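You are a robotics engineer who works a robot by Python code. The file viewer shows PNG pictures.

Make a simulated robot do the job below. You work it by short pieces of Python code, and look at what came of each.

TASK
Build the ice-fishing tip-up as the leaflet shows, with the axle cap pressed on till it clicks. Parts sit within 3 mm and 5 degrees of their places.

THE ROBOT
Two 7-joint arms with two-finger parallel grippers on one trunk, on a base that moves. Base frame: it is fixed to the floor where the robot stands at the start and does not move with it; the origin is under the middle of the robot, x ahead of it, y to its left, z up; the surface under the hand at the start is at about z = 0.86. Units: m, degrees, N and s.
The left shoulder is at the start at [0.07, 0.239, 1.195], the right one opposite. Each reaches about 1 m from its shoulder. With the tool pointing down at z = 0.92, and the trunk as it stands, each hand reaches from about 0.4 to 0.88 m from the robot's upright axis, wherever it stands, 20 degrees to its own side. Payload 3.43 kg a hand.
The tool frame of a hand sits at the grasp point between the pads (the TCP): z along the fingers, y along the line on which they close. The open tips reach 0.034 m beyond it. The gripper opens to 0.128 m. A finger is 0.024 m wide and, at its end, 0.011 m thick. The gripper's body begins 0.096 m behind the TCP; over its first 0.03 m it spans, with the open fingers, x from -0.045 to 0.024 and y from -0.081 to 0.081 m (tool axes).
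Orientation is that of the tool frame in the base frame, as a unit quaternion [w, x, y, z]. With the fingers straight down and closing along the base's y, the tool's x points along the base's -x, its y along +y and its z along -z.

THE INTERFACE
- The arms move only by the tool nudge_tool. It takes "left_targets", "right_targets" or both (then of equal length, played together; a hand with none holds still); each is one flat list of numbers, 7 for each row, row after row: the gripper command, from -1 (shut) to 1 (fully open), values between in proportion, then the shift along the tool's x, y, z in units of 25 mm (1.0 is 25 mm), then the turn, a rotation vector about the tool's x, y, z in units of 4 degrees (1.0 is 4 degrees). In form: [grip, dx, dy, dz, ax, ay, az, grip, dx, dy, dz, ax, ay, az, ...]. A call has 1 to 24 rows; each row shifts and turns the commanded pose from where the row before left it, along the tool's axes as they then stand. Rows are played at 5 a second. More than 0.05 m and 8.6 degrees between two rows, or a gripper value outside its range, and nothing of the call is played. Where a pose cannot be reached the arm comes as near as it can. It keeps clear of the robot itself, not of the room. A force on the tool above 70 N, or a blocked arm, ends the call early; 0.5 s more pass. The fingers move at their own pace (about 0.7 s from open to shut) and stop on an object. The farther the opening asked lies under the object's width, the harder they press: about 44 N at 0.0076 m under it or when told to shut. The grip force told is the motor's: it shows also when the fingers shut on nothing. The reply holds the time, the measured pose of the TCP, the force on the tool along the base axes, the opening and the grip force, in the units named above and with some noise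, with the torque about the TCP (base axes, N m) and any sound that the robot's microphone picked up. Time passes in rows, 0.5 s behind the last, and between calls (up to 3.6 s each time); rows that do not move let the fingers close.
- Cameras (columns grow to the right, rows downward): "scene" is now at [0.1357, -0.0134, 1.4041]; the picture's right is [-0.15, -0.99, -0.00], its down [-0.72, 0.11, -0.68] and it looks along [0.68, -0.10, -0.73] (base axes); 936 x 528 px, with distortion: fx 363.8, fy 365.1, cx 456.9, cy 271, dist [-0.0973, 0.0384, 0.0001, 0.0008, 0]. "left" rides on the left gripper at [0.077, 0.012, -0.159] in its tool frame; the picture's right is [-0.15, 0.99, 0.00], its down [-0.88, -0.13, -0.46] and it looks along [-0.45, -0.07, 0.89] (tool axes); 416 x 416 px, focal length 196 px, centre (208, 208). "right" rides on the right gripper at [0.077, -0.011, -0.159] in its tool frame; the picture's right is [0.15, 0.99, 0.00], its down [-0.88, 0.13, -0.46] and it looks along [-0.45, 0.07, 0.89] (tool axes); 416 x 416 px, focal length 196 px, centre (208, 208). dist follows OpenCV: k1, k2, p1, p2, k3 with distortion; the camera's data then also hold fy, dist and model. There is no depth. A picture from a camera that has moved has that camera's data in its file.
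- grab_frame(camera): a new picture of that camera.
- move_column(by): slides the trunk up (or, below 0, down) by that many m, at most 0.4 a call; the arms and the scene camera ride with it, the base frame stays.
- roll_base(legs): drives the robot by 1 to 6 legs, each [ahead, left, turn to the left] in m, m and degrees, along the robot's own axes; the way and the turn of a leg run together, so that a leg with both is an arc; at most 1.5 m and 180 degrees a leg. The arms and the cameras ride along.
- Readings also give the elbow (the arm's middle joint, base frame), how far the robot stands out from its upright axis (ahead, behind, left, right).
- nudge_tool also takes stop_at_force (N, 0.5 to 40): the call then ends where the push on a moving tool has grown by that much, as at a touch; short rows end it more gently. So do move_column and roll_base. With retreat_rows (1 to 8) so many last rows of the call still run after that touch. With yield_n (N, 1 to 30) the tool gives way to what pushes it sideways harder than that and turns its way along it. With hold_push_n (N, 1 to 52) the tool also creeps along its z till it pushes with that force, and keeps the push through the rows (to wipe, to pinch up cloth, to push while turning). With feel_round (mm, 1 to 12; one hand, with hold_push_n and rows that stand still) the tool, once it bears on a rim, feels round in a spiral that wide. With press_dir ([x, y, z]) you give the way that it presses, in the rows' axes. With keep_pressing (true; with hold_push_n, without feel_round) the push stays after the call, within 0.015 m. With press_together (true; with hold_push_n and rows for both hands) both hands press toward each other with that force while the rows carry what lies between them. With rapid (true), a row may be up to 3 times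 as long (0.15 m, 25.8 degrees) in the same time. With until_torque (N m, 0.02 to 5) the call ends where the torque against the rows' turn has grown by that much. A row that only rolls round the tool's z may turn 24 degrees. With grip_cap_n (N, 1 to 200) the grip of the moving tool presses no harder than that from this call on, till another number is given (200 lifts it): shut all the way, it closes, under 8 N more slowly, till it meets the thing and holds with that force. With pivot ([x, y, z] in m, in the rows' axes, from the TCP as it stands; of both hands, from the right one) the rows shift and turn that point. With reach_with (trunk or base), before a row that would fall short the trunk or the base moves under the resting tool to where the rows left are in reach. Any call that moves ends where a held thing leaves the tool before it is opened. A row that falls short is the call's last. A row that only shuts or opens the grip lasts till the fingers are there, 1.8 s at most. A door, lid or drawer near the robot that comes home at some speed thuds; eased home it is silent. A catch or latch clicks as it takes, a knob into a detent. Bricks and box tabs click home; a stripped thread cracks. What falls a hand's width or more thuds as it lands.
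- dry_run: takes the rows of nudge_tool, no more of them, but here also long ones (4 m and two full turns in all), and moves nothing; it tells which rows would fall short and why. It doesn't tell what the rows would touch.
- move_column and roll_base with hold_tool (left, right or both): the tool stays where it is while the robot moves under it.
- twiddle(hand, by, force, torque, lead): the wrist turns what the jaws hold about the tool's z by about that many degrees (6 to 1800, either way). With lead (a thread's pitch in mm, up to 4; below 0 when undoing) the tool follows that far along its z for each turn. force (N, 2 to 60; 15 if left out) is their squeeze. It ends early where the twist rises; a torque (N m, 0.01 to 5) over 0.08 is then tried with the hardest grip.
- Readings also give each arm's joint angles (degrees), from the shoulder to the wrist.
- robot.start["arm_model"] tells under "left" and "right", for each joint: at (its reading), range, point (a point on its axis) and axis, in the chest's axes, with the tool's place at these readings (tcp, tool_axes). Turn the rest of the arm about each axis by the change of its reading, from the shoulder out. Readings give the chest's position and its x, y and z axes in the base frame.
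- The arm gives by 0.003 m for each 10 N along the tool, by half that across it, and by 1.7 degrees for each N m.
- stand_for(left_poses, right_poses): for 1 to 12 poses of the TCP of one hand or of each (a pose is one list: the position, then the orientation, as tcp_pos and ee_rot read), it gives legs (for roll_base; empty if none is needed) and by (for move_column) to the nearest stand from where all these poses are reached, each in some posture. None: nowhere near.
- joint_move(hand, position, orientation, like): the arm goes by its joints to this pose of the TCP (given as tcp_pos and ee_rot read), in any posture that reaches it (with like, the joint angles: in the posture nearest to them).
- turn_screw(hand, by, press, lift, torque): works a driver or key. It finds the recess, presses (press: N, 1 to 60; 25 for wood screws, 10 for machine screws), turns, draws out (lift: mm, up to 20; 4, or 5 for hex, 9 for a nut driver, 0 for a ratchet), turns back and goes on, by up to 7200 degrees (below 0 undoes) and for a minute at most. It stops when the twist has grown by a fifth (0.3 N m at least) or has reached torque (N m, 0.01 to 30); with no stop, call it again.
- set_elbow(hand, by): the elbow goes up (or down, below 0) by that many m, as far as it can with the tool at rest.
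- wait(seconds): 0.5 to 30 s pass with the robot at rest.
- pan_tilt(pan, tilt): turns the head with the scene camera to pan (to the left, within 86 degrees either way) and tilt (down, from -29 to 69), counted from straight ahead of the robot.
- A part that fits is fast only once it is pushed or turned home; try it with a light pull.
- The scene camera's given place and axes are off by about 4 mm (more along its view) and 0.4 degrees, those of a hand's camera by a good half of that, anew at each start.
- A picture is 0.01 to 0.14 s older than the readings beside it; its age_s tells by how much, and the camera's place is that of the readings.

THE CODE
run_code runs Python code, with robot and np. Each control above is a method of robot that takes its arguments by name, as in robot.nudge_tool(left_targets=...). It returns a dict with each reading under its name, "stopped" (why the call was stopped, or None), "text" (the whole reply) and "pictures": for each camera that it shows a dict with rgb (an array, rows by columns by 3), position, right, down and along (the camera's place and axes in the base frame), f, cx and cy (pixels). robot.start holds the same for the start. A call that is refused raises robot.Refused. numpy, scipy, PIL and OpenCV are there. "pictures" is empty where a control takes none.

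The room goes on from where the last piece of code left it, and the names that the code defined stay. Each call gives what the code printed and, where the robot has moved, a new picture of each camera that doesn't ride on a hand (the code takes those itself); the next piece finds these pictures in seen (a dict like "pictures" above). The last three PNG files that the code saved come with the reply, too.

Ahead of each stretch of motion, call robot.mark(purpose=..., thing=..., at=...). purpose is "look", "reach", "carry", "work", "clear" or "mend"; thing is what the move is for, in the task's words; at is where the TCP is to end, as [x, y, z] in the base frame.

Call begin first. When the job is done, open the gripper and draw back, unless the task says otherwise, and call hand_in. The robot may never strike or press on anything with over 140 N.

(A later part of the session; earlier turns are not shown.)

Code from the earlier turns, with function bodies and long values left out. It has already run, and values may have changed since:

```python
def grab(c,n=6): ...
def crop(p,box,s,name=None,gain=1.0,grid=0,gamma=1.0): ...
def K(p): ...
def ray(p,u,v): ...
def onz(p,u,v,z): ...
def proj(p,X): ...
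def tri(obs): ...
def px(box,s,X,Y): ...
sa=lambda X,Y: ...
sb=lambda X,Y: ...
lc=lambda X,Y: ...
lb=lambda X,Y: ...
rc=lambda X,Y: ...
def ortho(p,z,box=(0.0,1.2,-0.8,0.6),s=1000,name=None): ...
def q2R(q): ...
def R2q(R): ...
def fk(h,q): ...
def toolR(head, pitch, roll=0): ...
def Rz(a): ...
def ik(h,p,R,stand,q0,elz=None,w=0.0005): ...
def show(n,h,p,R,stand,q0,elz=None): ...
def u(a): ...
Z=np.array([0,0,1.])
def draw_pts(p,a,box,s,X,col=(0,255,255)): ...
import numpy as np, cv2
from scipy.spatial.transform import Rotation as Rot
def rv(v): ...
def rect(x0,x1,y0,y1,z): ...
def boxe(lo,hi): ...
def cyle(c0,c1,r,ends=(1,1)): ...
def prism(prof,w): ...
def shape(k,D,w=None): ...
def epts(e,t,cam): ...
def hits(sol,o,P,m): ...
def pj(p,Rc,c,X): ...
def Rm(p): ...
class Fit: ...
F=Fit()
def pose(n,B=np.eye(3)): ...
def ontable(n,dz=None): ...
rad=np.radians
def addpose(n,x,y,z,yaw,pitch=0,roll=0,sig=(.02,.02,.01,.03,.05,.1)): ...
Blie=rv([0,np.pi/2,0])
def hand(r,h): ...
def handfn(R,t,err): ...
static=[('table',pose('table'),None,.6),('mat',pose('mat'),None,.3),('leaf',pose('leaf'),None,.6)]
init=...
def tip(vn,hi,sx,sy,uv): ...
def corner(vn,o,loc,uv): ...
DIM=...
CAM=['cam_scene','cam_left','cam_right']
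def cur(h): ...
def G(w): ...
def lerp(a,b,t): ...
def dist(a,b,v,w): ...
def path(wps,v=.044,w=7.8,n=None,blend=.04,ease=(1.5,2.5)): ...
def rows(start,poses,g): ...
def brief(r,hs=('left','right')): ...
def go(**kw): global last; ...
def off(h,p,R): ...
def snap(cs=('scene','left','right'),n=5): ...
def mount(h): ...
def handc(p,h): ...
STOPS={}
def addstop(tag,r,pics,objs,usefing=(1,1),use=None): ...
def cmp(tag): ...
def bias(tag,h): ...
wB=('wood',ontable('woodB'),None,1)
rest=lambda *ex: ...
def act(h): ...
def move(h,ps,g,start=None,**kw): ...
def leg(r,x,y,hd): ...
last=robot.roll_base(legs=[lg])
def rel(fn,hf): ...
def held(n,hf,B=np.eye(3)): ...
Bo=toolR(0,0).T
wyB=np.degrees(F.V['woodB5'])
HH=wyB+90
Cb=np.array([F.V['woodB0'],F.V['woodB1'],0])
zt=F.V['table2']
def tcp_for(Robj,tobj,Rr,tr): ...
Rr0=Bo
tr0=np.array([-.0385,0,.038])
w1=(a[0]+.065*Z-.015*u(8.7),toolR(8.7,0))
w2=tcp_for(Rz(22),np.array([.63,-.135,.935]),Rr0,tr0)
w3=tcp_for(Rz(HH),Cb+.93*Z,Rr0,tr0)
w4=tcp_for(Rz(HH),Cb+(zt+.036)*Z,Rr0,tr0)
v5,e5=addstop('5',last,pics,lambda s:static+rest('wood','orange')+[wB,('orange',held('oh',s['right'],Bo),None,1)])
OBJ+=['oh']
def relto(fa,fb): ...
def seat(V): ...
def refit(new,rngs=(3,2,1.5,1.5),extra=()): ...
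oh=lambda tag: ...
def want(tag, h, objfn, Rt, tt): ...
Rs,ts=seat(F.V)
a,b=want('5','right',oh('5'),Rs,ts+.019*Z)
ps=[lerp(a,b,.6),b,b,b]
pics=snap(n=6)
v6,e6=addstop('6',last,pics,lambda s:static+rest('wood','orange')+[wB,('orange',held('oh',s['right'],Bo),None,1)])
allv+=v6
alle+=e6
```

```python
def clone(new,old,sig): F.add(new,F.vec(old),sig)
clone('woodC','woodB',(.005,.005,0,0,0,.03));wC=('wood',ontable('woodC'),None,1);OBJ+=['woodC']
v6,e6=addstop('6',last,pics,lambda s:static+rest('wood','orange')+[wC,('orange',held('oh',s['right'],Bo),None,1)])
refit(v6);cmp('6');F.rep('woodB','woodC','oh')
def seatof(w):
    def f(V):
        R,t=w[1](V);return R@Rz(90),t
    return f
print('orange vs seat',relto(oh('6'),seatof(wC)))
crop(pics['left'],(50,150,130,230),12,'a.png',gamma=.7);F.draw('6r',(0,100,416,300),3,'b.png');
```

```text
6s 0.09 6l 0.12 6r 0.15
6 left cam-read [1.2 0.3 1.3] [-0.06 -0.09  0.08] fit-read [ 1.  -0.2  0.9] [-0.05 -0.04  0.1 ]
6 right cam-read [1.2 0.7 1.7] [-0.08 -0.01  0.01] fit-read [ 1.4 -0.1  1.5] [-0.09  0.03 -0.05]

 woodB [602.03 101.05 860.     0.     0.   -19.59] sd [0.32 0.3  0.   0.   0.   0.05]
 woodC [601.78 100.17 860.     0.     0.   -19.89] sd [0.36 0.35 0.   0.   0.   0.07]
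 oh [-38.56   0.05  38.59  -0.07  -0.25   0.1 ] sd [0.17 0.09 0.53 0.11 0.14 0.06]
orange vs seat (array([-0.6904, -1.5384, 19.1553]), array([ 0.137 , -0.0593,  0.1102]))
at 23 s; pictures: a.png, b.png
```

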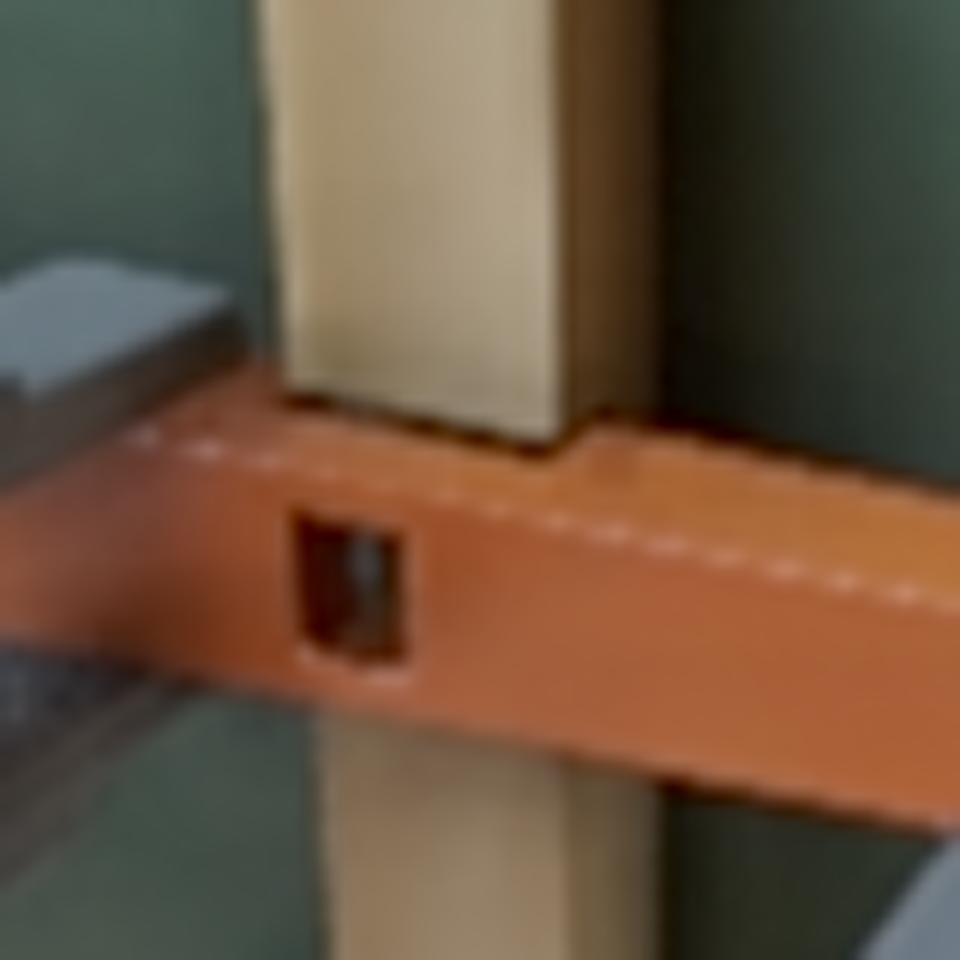

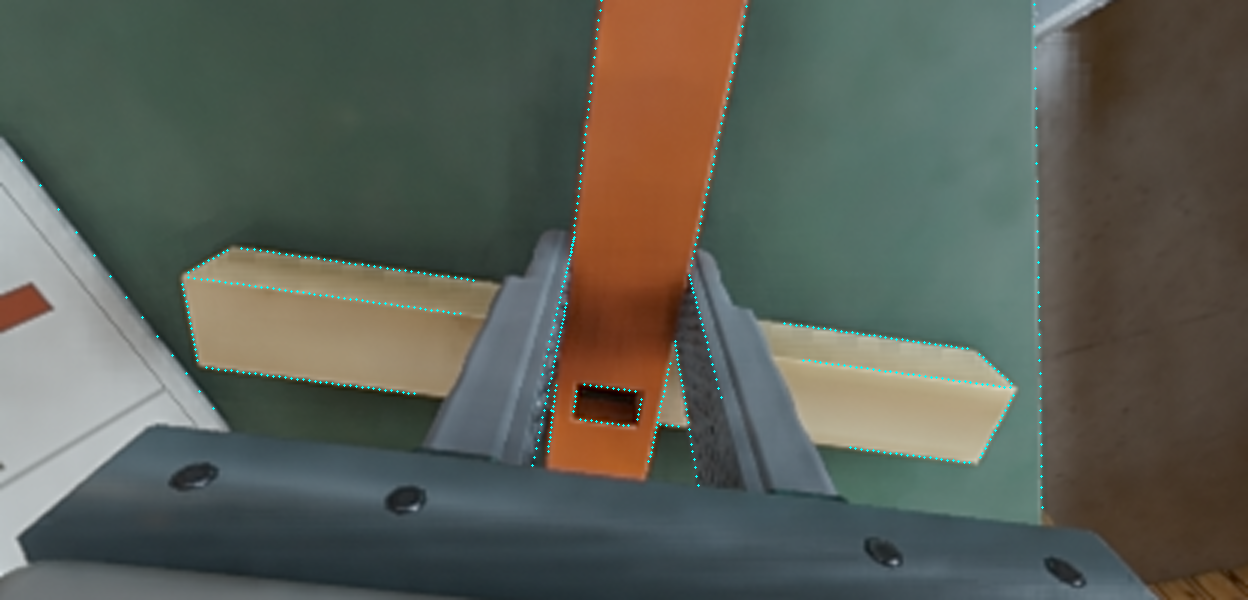

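```python
b4=act('right')
last=robot.wait(seconds=0.6);brief(last,['right']);a=act('right');print((a[0]-b4[0])*1e3)
pics=snap(n=6)
v7,e7=addstop('7',last,pics,lambda s:static+rest('wood','orange')+[wC,('orange',held('oh',s['right'],Bo),None,1)])
allv+=v7;alle+=e7;refit(v7);cmp('7')
print('orange vs seat',relto(oh('7'),seatof(wC)))
```

```text
t 23.5 stopped: None
right [0.5886, 0.0629, 0.916] F [-0.2, 0.4, -2.2] T [-0.09, 0.01, 0.02] w 0.0355 43.4 q [87.3, 12.6, -92.5, 98.6, 86.7, -87.3, 37.9] elb [0.6577, -0.2702, 1.1721]
   left_mean force : [-0.14, -0.28, -0.53]
   right_mean force : [0.26, 0.51, -2.24]
[-0.0656  0.0728  0.1809]
7s 0.09 7l 0.11 7r 0.15
7 left cam-read [1.2 0.3 1.2] [-0.06 -0.09  0.08] fit-read [ 0.9 -0.1  0.9] [-0.07 -0.04  0.09]
7 right cam-read [1.2 0.8 1.8] [-0.    0.07 -0.06] fit-read [1.3 0.1 1.6] [-0.04  0.08 -0.13]
orange vs seat (array([-0.6578, -1.3007, 19.2563]), array([ 0.1235, -0.0204,  0.1293]))
at 24 s; pictures: scene
```

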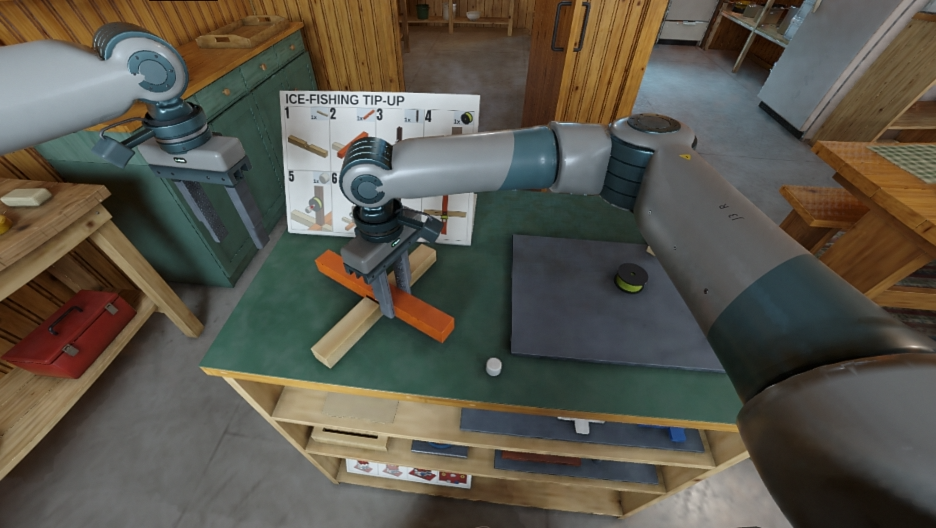

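```python
Rs,ts=seatof(wC)(F.V)
a,b=want('7','right',oh('7'),Rs,ts+.019*Z)
b=(b[0],a[1])
ps=[b,b]+[(b[0]-d*Z,b[1]) for d in(.003,.006,.010,.014,.017,.019,.0205,.022)]
r=move('right',ps,-1,start=a,stop_at_force=5)
pics=snap(n=6)
clone('woodD','woodC',(.005,.005,0,0,0,.03));wD=('wood',ontable('woodD'),None,1);OBJ+=['woodD']
v8,e8=addstop('8',last,pics,lambda s:static+rest('wood','orange')+[wD,('orange',held('oh',s['right'],Bo),None,1)])
allv+=v8;alle+=e8;refit(v8);cmp('8');F.rep('woodC','woodD')
print('orange vs seat',relto(oh('8'),seatof(wD)))
crop(pics['left'],(50,150,130,230),12,'a.png',gamma=.7);
```

```text
t 26.3 stopped: stopped in row 10 (right hand): the force on the tool changed by as much as was asked; the commanded pose now lies on the row's line, as far along as the tool got
right [0.5874, 0.0648, 0.8991] F [-0.3, -0.9, -1.5] T [-0.11, -0.01, -0.01] w 0.0355 43.7 q [85.7, 12.3, -93.3, 98.0, 85.1, -86.4, 37.8] elb [0.6565, -0.2649, 1.1598]
   right joints allow a turn about the tool's z of : [130.0, -210.0]
   stopped in row 10 (right hand) : the force on the tool changed by as much as was asked; the commanded pose now lies on the row's line, as far along as the tool got
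right at [0.587 0.065 0.899] off mm [-1.8  0.9  3.7] deg [-0.06 -0.05 -0.06]
8s 0.09 8l 0.12 8r 0.16
8 left cam-read [1.2 0.3 1.3] [-0.06 -0.08  0.08] fit-read [ 0.9 -0.1  1.1] [-0.05 -0.03  0.08]
8 right cam-read [-0.4  0.2 -0.1] [-0.    0.1  -0.19] fit-read [ 1.1 -0.1 -0.2] [-0.02  0.14 -0.15]

 woodC [601.64 100.32 860.     0.     0.   -19.89] sd [0.3  0.29 0.   0.   0.   0.05]
 woodD [601.61 101.15 860.     0.     0.   -19.71] sd [0.32 0.33 0.   0.   0.   0.07]
orange vs seat (array([-0.3392,  0.1683,  0.4052]), array([ 0.0605,  0.0643, -0.0067]))
at 26 s; pictures: scene, a.png
```

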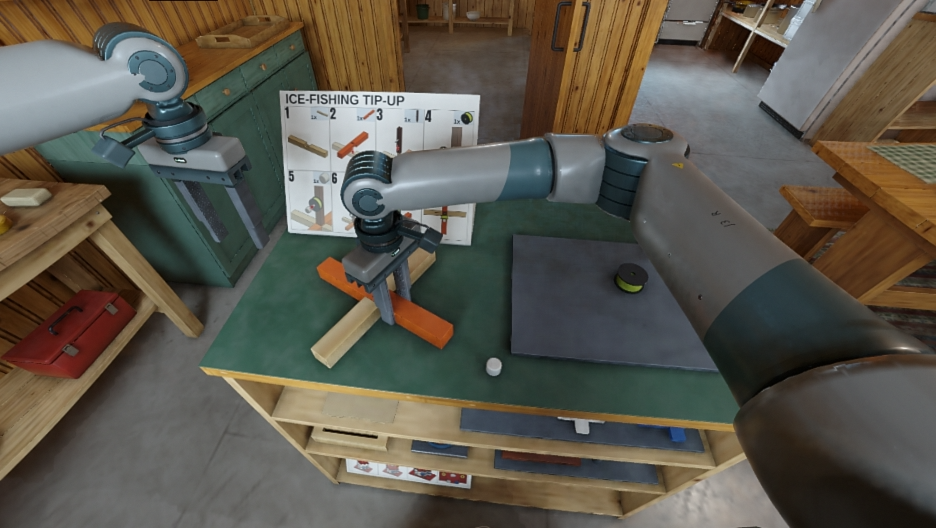

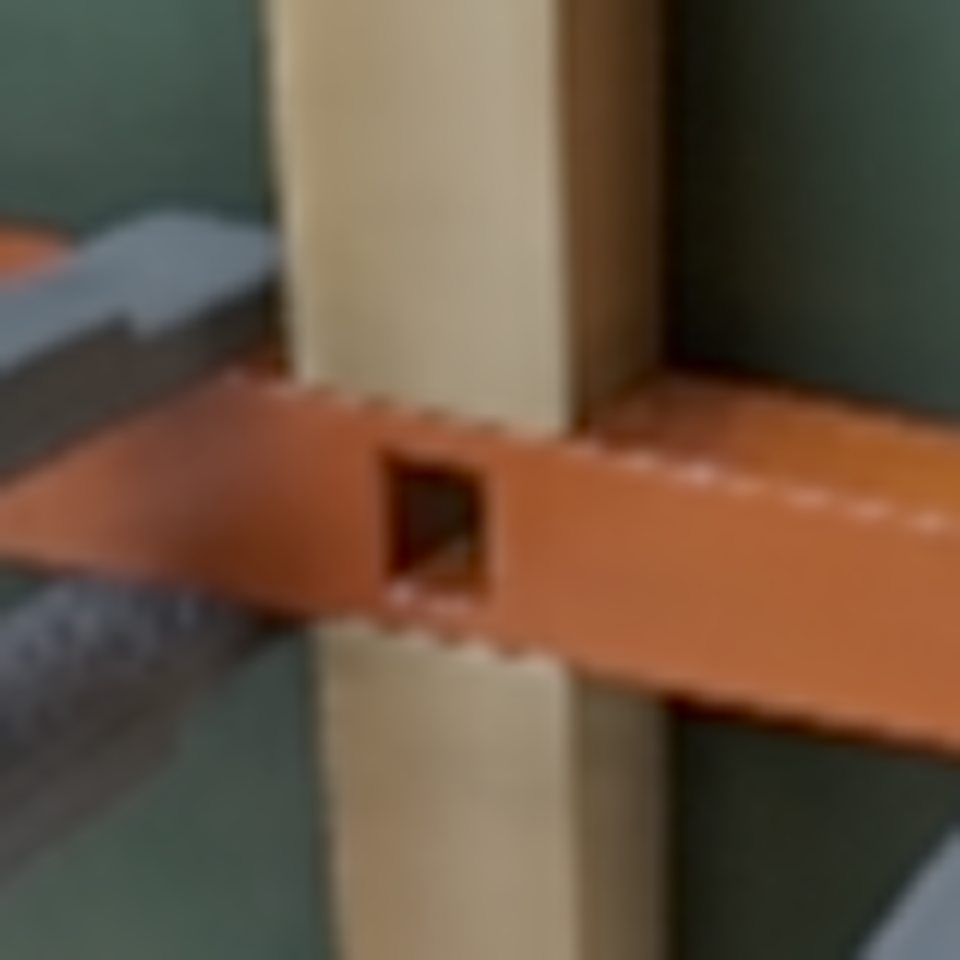

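```python
a=act('right')
robot.mark(purpose='work',thing='orange bar',at=list(a[0]-.001*Z))
r=move('right',[(a[0]-.002*Z,a[1])]+[(a[0]-.004*Z,a[1])]*2,-1,start=a)
Rp,tp=pose('post',Blie)(F.V)
Rp=Rz(np.degrees(F.V['post5']))@rv([0,F.V['post4'],0])@rv([rad(-3),0,0])@Blie
# tool: z along post +x, x along post +z
Bp=np.array([[0,0,1],[0,-1,0],[1,0,0.]])
RP=Rp@Bp;pP=tp+Rp@np.array([-.019,0,.075]);print(pP,RP,toolR(-38.7,0,180))
a=act('right')
ps=[(a[0]+.002*Z,a[1])]*2+path([(a[0]+.002*Z,a[1]),(a[0]+.105*Z,a[1]),(pP-.115*RP[:,2],RP),(pP,RP)],v=.048,w=8,blend=[.06,.06],ease=(1.5,3));print(len(ps))
print(robot.dry_run(right_targets=rows(a,ps,0))['text'])
```

```text
t 27.0 stopped: None
right [0.5874, 0.0651, 0.8988] F [0.7, -2.0, 9.0] T [-0.25, 0.16, 0.02] w 0.0355 43.7 q [85.5, 12.1, -93.3, 97.5, 85.2, -86.5, 37.5] elb [0.6569, -0.2656, 1.1602]
   right joints allow a turn about the tool's z of : [140.0, -210.0]
right at [0.5894 0.066  0.8975] off mm [2.5 1.  2.4] deg [0.12 0.15 0.01]
[ 0.9233 -0.4675  0.9004] [[ 0.7795 -0.6231 -0.0638]
 [-0.6251 -0.7804 -0.016 ]
 [-0.0398  0.0523 -0.9978]] [[ 0.7804 -0.6252  0.    ]
 [-0.6252 -0.7804  0.    ]
 [ 0.      0.     -1.    ]]
21
every row is in reach
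at 27 s; pictures: scene
```

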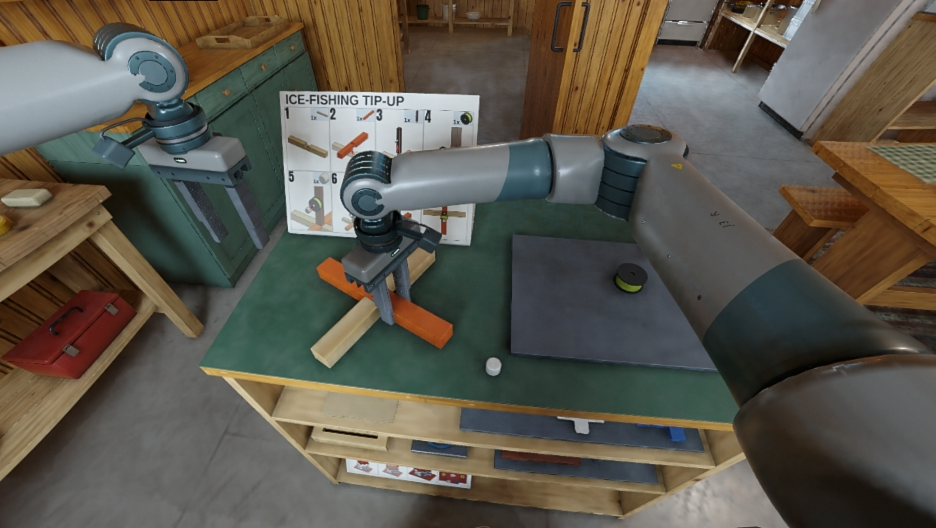

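```python
def est(h):
    a=act(h);b=cur(h);return lerp(a,b,.5)
a=est('right');st=(a[0]-.003*Z,a[1])
ps=[a]*2+path([a,(a[0]+.105*Z,a[1]),(pP-.115*RP[:,2],RP),(pP-.004*RP[:,2],RP)],v=.048,w=8,blend=[.06,.06],ease=(1.5,3.5));print(len(ps))
robot.mark(purpose='reach',thing='post',at=list(pP))
r=move('right',ps,G(.064),start=st)
pics=snap(n=6)
def crossof(n):
    w=('wood',ontable(n),None,1);return [w,('orange',seatof(w),None,1)]
clone('woodE','woodD',(.005,.005,0,0,0,.03));OBJ+=['woodE']
v9,e9=addstop('9',last,pics,static+rest('wood','orange')+crossof('woodE'))
allv+=v9;alle+=e9;refit(v9,rngs=(4,3,2,1.5));cmp('9');F.rep('woodE','post')
F.draw('9r',(0,0,416,300),3,'a.png');crop(pics['right'],(150,60,280,260),6,'b.png',gamma=.7,grid=10);
```

```text
22
t 32.0 stopped: None
right [0.9272, -0.4678, 0.9034] F [0.5, -0.5, -0.2] T [0.02, 0.01, 0.02] w 0.0646 0.0 q [83.6, 55.2, -87.1, 58.4, 88.5, -89.2, -116.2] elb [0.6177, -0.5789, 1.1672]
   right joints allow a turn about the tool's z of : [290.0, -50.0]
right at [ 0.9269 -0.468   0.9045] off mm [ 3.3 -0.6  0.2] deg [-0.05 -0.48  0.24]
9s 0.09 9l 0.12 9r 0.12
9 left cam-read [ 0.8 -1.2  1.2] [-0.05 -0.    0.06] fit-read [ 0.6 -0.4  0.6] [0.01 0.02 0.08]
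9 right cam-read [-0.3 -0.2  1.1] [-0.01  0.04 -0.01] fit-read [-0.3  1.1  1.5] [-0.08  0.1  -0.07]

 woodE [601.59 101.1  860.     0.     0.   -19.71] sd [0.3  0.31 0.   0.   0.   0.06]
 post [ 863.4  -421.13  884.36   -3.88    2.85  -38.52] sd [0.76 0.61 0.69 0.54 0.17 0.08]
at 32 s; pictures: scene, a.png, b.png
```

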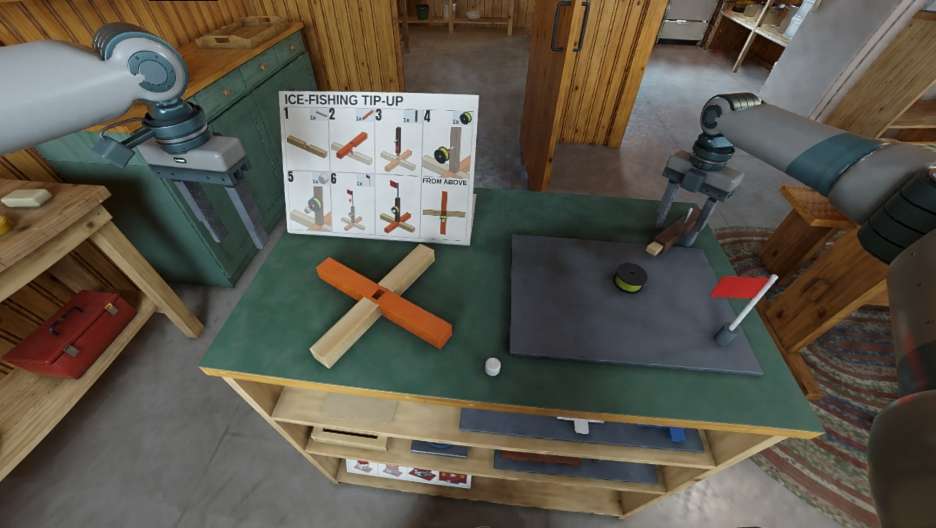

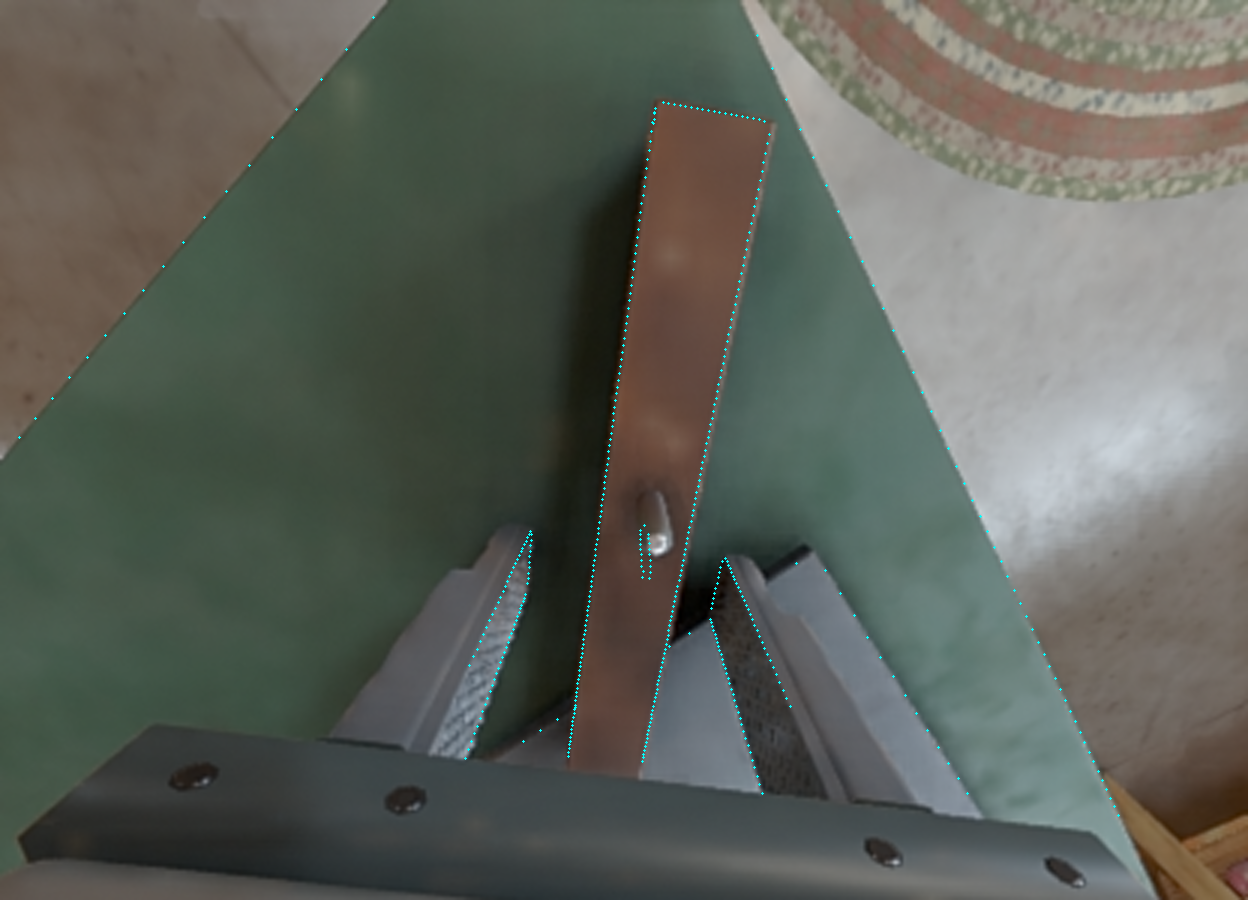

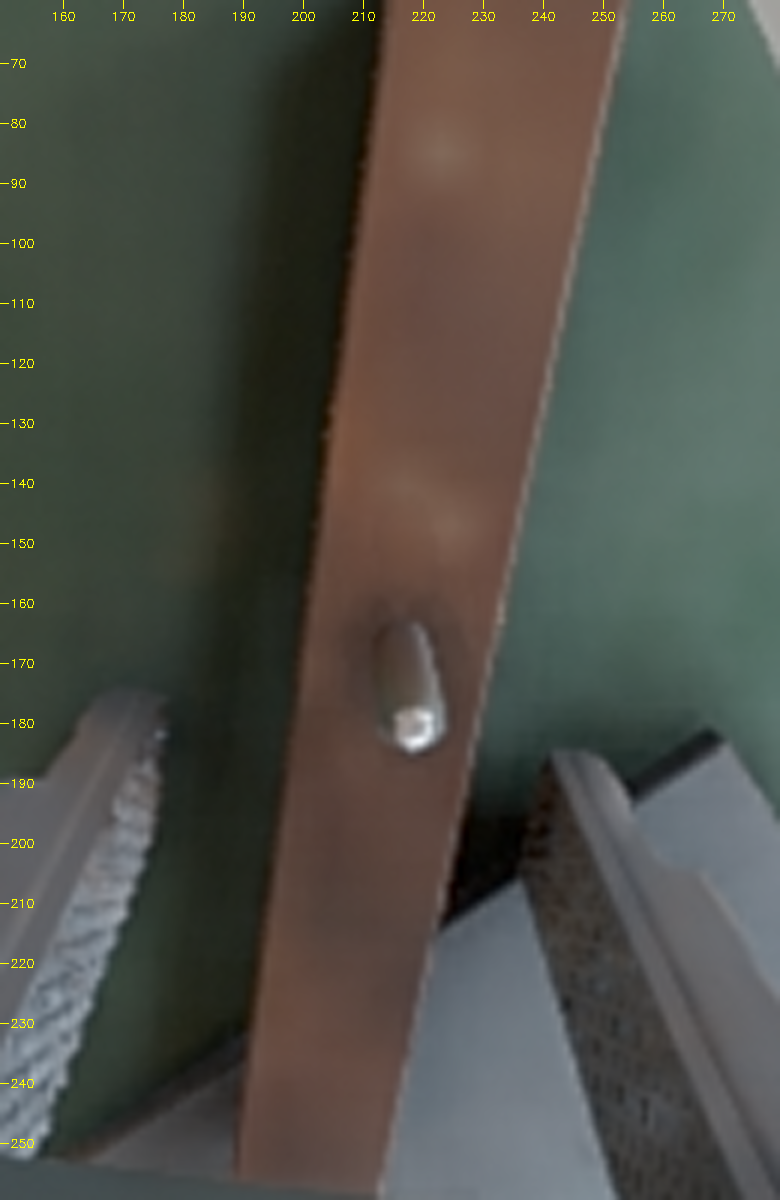

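```python
F.add('aR',.004,.0003);F.add('aZ',.11,.005);F.add('aL',.04,.003)
tipf=lambda V:(-V['pX']/2-V['aL'],0,V['aZ']);basef=lambda V:(-V['pX']/2,0,V['aZ'])
corner('9r',init['post'],tipf,(218.2,180.5))
corner('0s',init['post'],tipf,sa(796,103)[1:]);corner('3s',init['post'],tipf,px((510,170),5,912,192));corner('0l',init['post'],tipf,lc(35,999)[1:])
F.V['post3']=rad(-2.5)
F.solve(allv,DIM+CAM+OBJ+alle,rngs=(2,1.5,1.5),remeasure=['0s','0l','1s','2s','3s','4s','9s','9r'],quiet=True)
F.rep(*DIM);F.rep('post');
Rr,tr=rel(pose('post',Blie),STOPS['9']['right']);print(tr,np.degrees(Rot.from_matrix(Rr@Bp).as_rotvec()), 'grasp point in post',-Rr.T@tr)
F.draw('9r',(150,60,280,260),6,'a.png');F.draw('3s',(630,190,730,270),10,'b.png');
```

```text
wL 299.79(0.26); wW 35.93(0.05); bH 29.73(0.08); wN 36.32(0.15); mA 22.06(0.19); mB 14.34(0.13); oL 299.50(0.31); oW 36.03(0.06); pX 27.98(0.57); pY 26.59(0.13); pL 198.30(0.78); tA 20.68(0.60); tB 12.81(0.43); tL 27.92(0.58); aZ 110.06(0.76); aL 37.33(0.63); aR 3.80(0.13); sR 29.87(0.11); sH 19.18(0.27); sh 1.75(0.48); cH 16.12(0.32); cR 11.93(0.08); fR 3.71(0.06); fZ 3.00(0.47); fH 36.00(5.00); fW 71.46(0.50); hH 35.84(0.86); hR 11.72(0.24); TX 569.11(0.57); TY 998.85(0.72); MX 298.95(0.52); MY 417.97(0.61); LX 302.65(0.34); LY 420.95(0.45); gx 11.68(0.03); gz 34.56(0.43); gy 0.63(0.04); 

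 post [ 863.52 -421.14  884.17   -3.01    2.87  -38.49] sd [0.74 0.6  0.68 0.19 0.17 0.08]
[-0.0772  0.0026  0.0234] [-0.1644 -0.9941 -0.113 ] grasp point in post [-0.0247  0.0024  0.0768]
at 32 s; pictures: a.png, b.png
```

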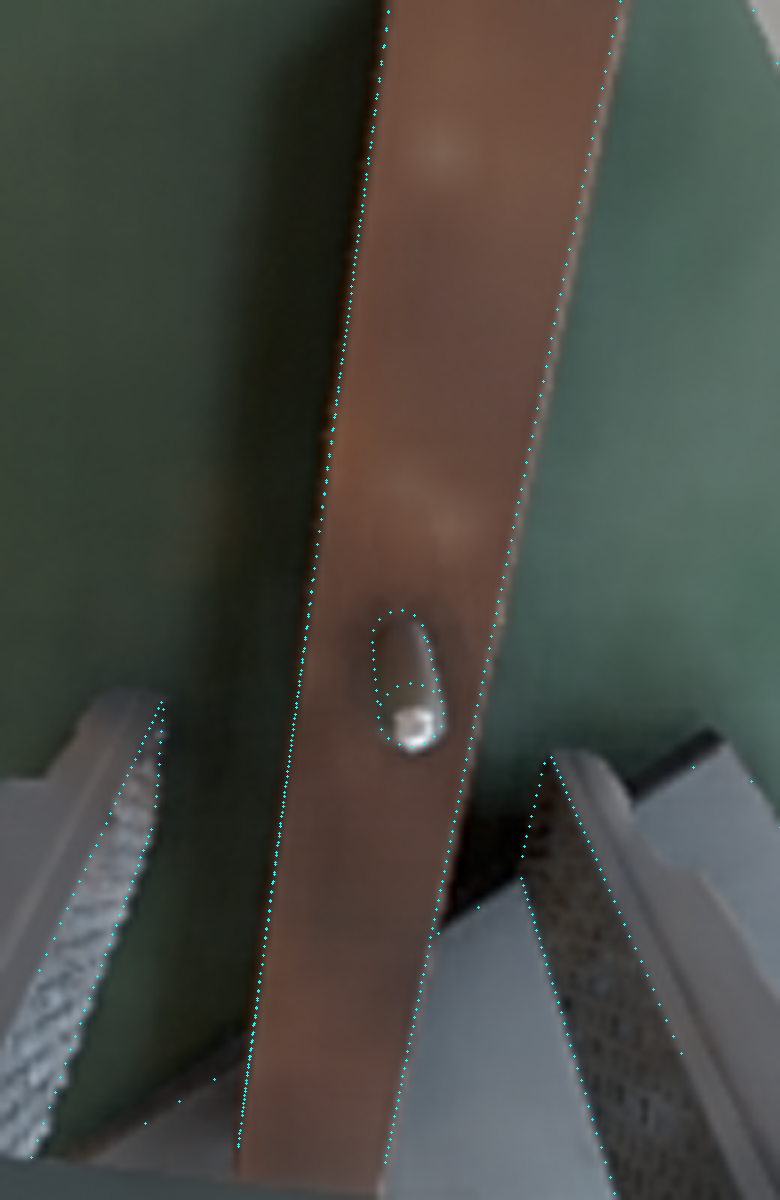

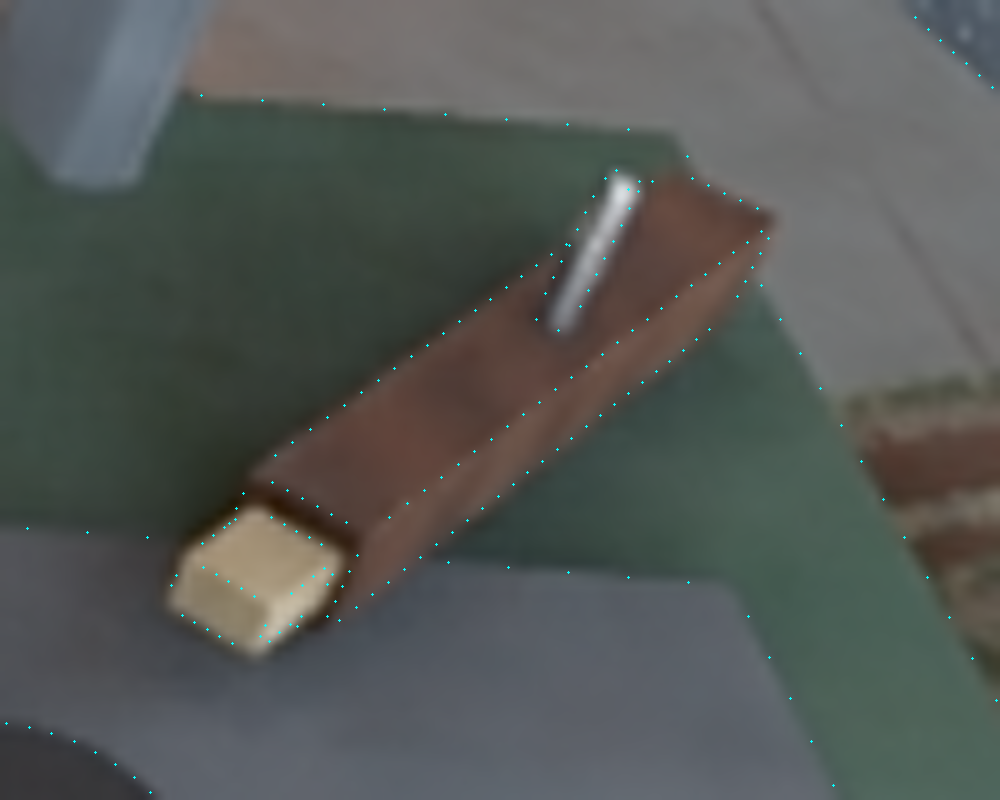

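```python
Rh,th=STOPS['9']['right'](F.V);Rp,tp=pose('post',Blie)(F.V)
a=(th,Rh);b=(tp+Rp@np.array([-.0195,-.0005,.077]),Rp@Bp)
r=move('right',[lerp(a,b,.7),b,b],[G(.055),G(.045),-1],start=a)
def simpath(h,ps,stand,q0):
    q=np.array(q0,float)
    for i,(p,R) in enumerate(ps):
        q,e,pts=ik(h,p,R,stand,q)
        print(i,np.round(q).astype(int),'err %.3f %.1f'%e,'elb',np.round(pts[3],2),'wr',np.round(pts[5],2),'tcp',np.round(p,2))
    return q
def standof(r): return (*r['robot x, y, heading'],r['chest position'][2])
def ride(pose_,A,B):
    D=Rz(B[2]-A[2]);return np.array([B[0],B[1],0])+D@(pose_[0]-np.array([A[0],A[1],0])),D@pose_[1]
A=standof(last);B=(0.0,0.0,0.0,1.195)
a=est('right')
m1=(np.array([.82,-.30,1.11]),toolR(0,15,180))
ps1=path([a,(a[0]-.07*a[1][:,2],a[1]),m1],blend=.04,ease=(2,2.5))
q=simpath('right',ps1,A,last['right_joint angles'])
m1B=ride(m1,A,B)
HH=np.degrees(F.V['woodE5'])+90;Cb=np.array([F.V['woodE0'],F.V['woodE1'],0]);ztop=F.V['table2']+F.V['bH']
RI=toolR(HH,90,180);pI=Cb-.0195*u(HH)+(ztop+.077)*Z
ps2=path([m1B,(pI+.075*Z-.02*u(HH),RI),(pI+.036*Z,RI)],blend=.04,ease=(2,3))
q=simpath('right',ps2,B,q)
```

```text
t 33.4 stopped: None
right [0.9241, -0.4708, 0.8977] F [0.0, -1.1, 2.0] T [-0.05, -0.03, 0.0] w 0.0272 44.0 q [83.0, 55.2, -86.8, 57.9, 89.1, -89.4, -116.9] elb [0.6193, -0.58, 1.1642]
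   right joints allow a turn about the tool's z of : [290.0, -50.0]
right at [ 0.9246 -0.4705  0.8993] off mm [-0.2 -1.3 -0.5] deg [-0.   -0.12  0.03]
0 [  84   55  -87   57   89  -91 -118] err 0.000 0.0 elb [ 0.62 -0.58  1.16] wr [ 0.94 -0.47  1.14] tcp [ 0.93 -0.47  0.91]
1 [  87   55  -87   57   89  -94 -118] err 0.000 0.0 elb [ 0.62 -0.57  1.18] wr [ 0.94 -0.47  1.17] tcp [ 0.93 -0.47  0.94]
2 [  90   56  -86   62   89  -96 -117] err 0.000 0.0 elb [ 0.62 -0.58  1.19] wr [ 0.93 -0.45  1.21] tcp [ 0.92 -0.46  0.97]
3 [  92   58  -86   71   88  -97 -115] err 0.000 0.0 elb [ 0.61 -0.59  1.2 ] wr [ 0.9  -0.43  1.24] tcp [ 0.9  -0.43  1.  ]
4 [  93   59  -85   80   87  -97 -114] err 0.000 0.0 elb [ 0.61 -0.6   1.21] wr [ 0.87 -0.4   1.26] tcp [ 0.89 -0.4   1.02]
5 [  95   59  -84   87   86  -98 -113] err 0.000 0.0 elb [ 0.61 -0.6   1.22] wr [ 0.84 -0.37  1.28] tcp [ 0.87 -0.38  1.05]
6 [  97   59  -83   93   86  -98 -114] err 0.000 0.0 elb [ 0.61 -0.6   1.23] wr [ 0.81 -0.34  1.3 ] tcp [ 0.85 -0.35  1.07]
7 [  99   58  -83   98   85  -99 -114] err 0.000 0.0 elb [ 0.61 -0.6   1.24] wr [ 0.78 -0.32  1.32] tcp [ 0.83 -0.32  1.09]
8 [ 100   57  -82  101   85  -99 -114] err 0.000 0.0 elb [ 0.61 -0.59  1.24] wr [ 0.76 -0.3   1.33] tcp [ 0.82 -0.31  1.11]
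9 [ 100   57  -82  102   85 -100 -114] err 0.000 0.0 elb [ 0.61 -0.59  1.24] wr [ 0.76 -0.3   1.34] tcp [ 0.82 -0.3   1.11]
0 [ 100   57  -81  104   85  -98 -114] err 0.000 0.0 elb [ 0.33 -0.58  1.24] wr [ 0.57 -0.36  1.34] tcp [ 0.63 -0.38  1.11]
1 [  99   58  -80  108   84  -94 -114] err 0.000 0.0 elb [ 0.32 -0.58  1.24] wr [ 0.55 -0.35  1.33] tcp [ 0.63 -0.36  1.11]
2 [  97   59  -79  113   82  -88 -114] err 0.000 0.0 elb [ 0.32 -0.59  1.23] wr [ 0.53 -0.34  1.32] tcp [ 0.63 -0.33  1.1 ]
3 [  95   60  -78  118   79  -82 -113] err 0.000 0.0 elb [ 0.32 -0.59  1.22] wr [ 0.51 -0.32  1.3 ] tcp [ 0.62 -0.3   1.1 ]
4 [  93   60  -78  122   75  -76 -113] err 0.000 0.0 elb [ 0.32 -0.59  1.21] wr [ 0.49 -0.31  1.28] tcp [ 0.62 -0.27  1.09]
5 [  90   60  -77  126   70  -70 -114] err 0.000 0.0 elb [ 0.32 -0.59  1.2 ] wr [ 0.48 -0.3   1.26] tcp [ 0.62 -0.24  1.09]
6 [  87   59  -77  129   65  -64 -114] err 0.000 0.0 elb [ 0.32 -0.59  1.19] wr [ 0.47 -0.29  1.24] tcp [ 0.61 -0.2   1.08]
7 [  84   59  -77  131   59  -58 -114] err 0.000 0.0 elb [ 0.32 -0.59  1.17] wr [ 0.46 -0.28  1.22] tcp [ 0.61 -0.17  1.08]
8 [  80   57  -77  132   52  -52 -114] err 0.000 0.0 elb [ 0.33 -0.58  1.16] wr [ 0.45 -0.27  1.2 ] tcp [ 0.61 -0.14  1.07]
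9 [  76   55  -76  132   45  -46 -115] err 0.000 0.0 elb [ 0.34 -0.57  1.14] wr [ 0.45 -0.26  1.18] tcp [ 0.61 -0.11  1.07]
10 [  73   53  -76  131   39  -40 -117] err 0.000 0.0 elb [ 0.35 -0.56  1.12] wr [ 0.46 -0.24  1.15] tcp [ 0.6  -0.08  1.06]
11 [  69   51  -75  130   33  -34 -119] err 0.000 0.0 elb [ 0.35 -0.55  1.09] wr [ 0.46 -0.23  1.13] tcp [ 0.6  -0.05  1.06]
12 [  66   48  -75  127   28  -27 -122] err 0.000 0.0 elb [ 0.36 -0.53  1.07] wr [ 0.47 -0.21  1.1 ] tcp [ 0.6  -0.02  1.05]
13 [  63   44  -76  124   24  -20 -126] err 0.000 0.0 elb [ 0.37 -0.51  1.05] wr [ 0.48 -0.2   1.08] tcp [0.59 0.01 1.05]
14 [  62   41  -77  120   21  -13 -129] err 0.000 0.0 elb [ 0.38 -0.49  1.04] wr [ 0.5  -0.17  1.06] tcp [0.59 0.04 1.04]
15 [  60   37  -78  115   18   -6 -132] err 0.000 0.0 elb [ 0.39 -0.47  1.02] wr [ 0.51 -0.15  1.03] tcp [0.59 0.07 1.03]
16 [  58   35  -78  112   17   -5 -133] err 0.000 0.0 elb [ 0.39 -0.46  1.  ] wr [ 0.51 -0.14  1.01] tcp [0.59 0.08 1.01]
17 [  58   34  -78  112   16   -4 -133] err 0.000 0.0 elb [ 0.39 -0.45  1.  ] wr [ 0.52 -0.14  1.  ] tcp [0.6  0.08 1.  ]
at 33 s; pictures: scene
```

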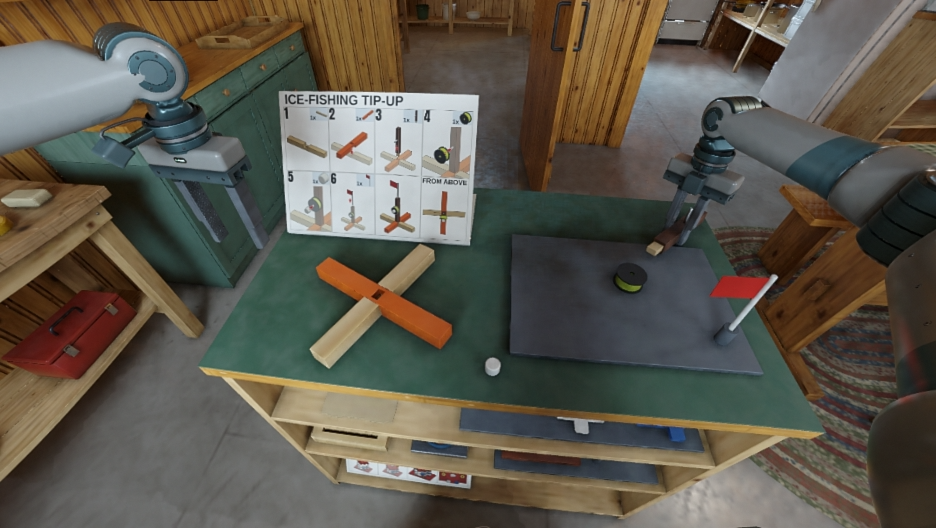

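```python
robot.mark(purpose='carry',thing='post',at=list(pI))
a=est('right')
ps1=path([a,(a[0]-.07*a[1][:,2],a[1]),m1],blend=.04,ease=(2,2.5))
r=move('right',ps1,-1,start=a)
assert r['stopped'] is None and r['right_width']>.02
lg=leg(last,0.0,0.0,0);print(lg)
last=robot.roll_base(legs=[lg]);brief(last);print(last['robot x, y, heading'])
pics=snap(n=6)
Bph=Bp.T
F.add('ph',[-.077,0,.0195,0,0,0],[.003,.0002,.003,.002,.03,.002])
F.add('pY',.028,.0001);F.add('pX',.028,.0002)
ph=lambda tag:held('ph',STOPS[tag]['right'],Bph)
v10,e10=addstop('A',last,pics,lambda s:static+rest('wood','orange','post')+crossof('woodE')+[('post',held('ph',s['right'],Bph),None,1)])
allv+=v10;alle+=e10;OBJ+=['ph'];refit(v10,rngs=(4,3,2,1.5));cmp('A');F.rep('woodE','ph','pL','aZ','tL','tA','tB')
F.draw('Ar',(0,0,416,300),3,'a.png');F.draw('As',(500,30,780,260),5,'b.png');
```

```text
t 35.9 stopped: None
right [0.8225, -0.3001, 1.111] F [0.7, 0.1, -0.8] T [0.02, 0.02, -0.02] w 0.0272 44.1 q [101.1, 56.9, -82.8, 101.4, 85.8, -98.7, -114.7] elb [0.6062, -0.5916, 1.2497]
   right joints allow a turn about the tool's z of : [280.0, -50.0]
right at [ 0.822  -0.3003  1.113 ] off mm [ 2.  -0.3  3. ] deg [0.19 0.41 0.24]
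[-0.05552869057422694, 0.1883486447006201, -21.8]
t 38.2 stopped: None
left [0.6253, 0.2682, 1.0419] F [0.4, -0.5, -0.8] T [-0.03, 0.01, -0.05] w 0.0706 0.0 q [98.6, 44.8, -89.7, 97.2, 96.4, -95.2, 32.5] elb [0.3844, 0.513, 1.2455]
right [0.6344, -0.3942, 1.1105] F [-0.2, 0.4, -1.3] T [0.04, 0.03, -0.01] w 0.0272 44.0 q [101.1, 57.0, -82.8, 101.7, 85.6, -98.6, -114.6] elb [0.3285, -0.5872, 1.2503]
[-0.0012, -0.0073, 0.2]
As 0.12 Al 0.12 Ar 0.13
A left cam-read [1.1 0.4 0.6] [-0.11 -0.    0.08] fit-read [0.4 0.9 0.6] [-0.11  0.09  0.09]
A right cam-read [-1.4  0.4  0.7] [-0.05 -0.    0.1 ] fit-read [-0.5  0.7  0.5] [-0.02  0.04  0.1 ]

 woodE [601.7  101.11 860.     0.     0.   -19.69] sd [0.26 0.26 0.   0.   0.   0.05]
 ph [-76.78   0.04  19.3    0.    -0.54  -0.04] sd [0.6  0.13 0.92 0.11 0.3  0.06]pL 199.38(0.61); aZ 109.78(0.58); tL 28.08(0.45); tA 20.97(0.45); tB 12.68(0.38);
at 38 s; pictures: scene, a.png, b.png
```

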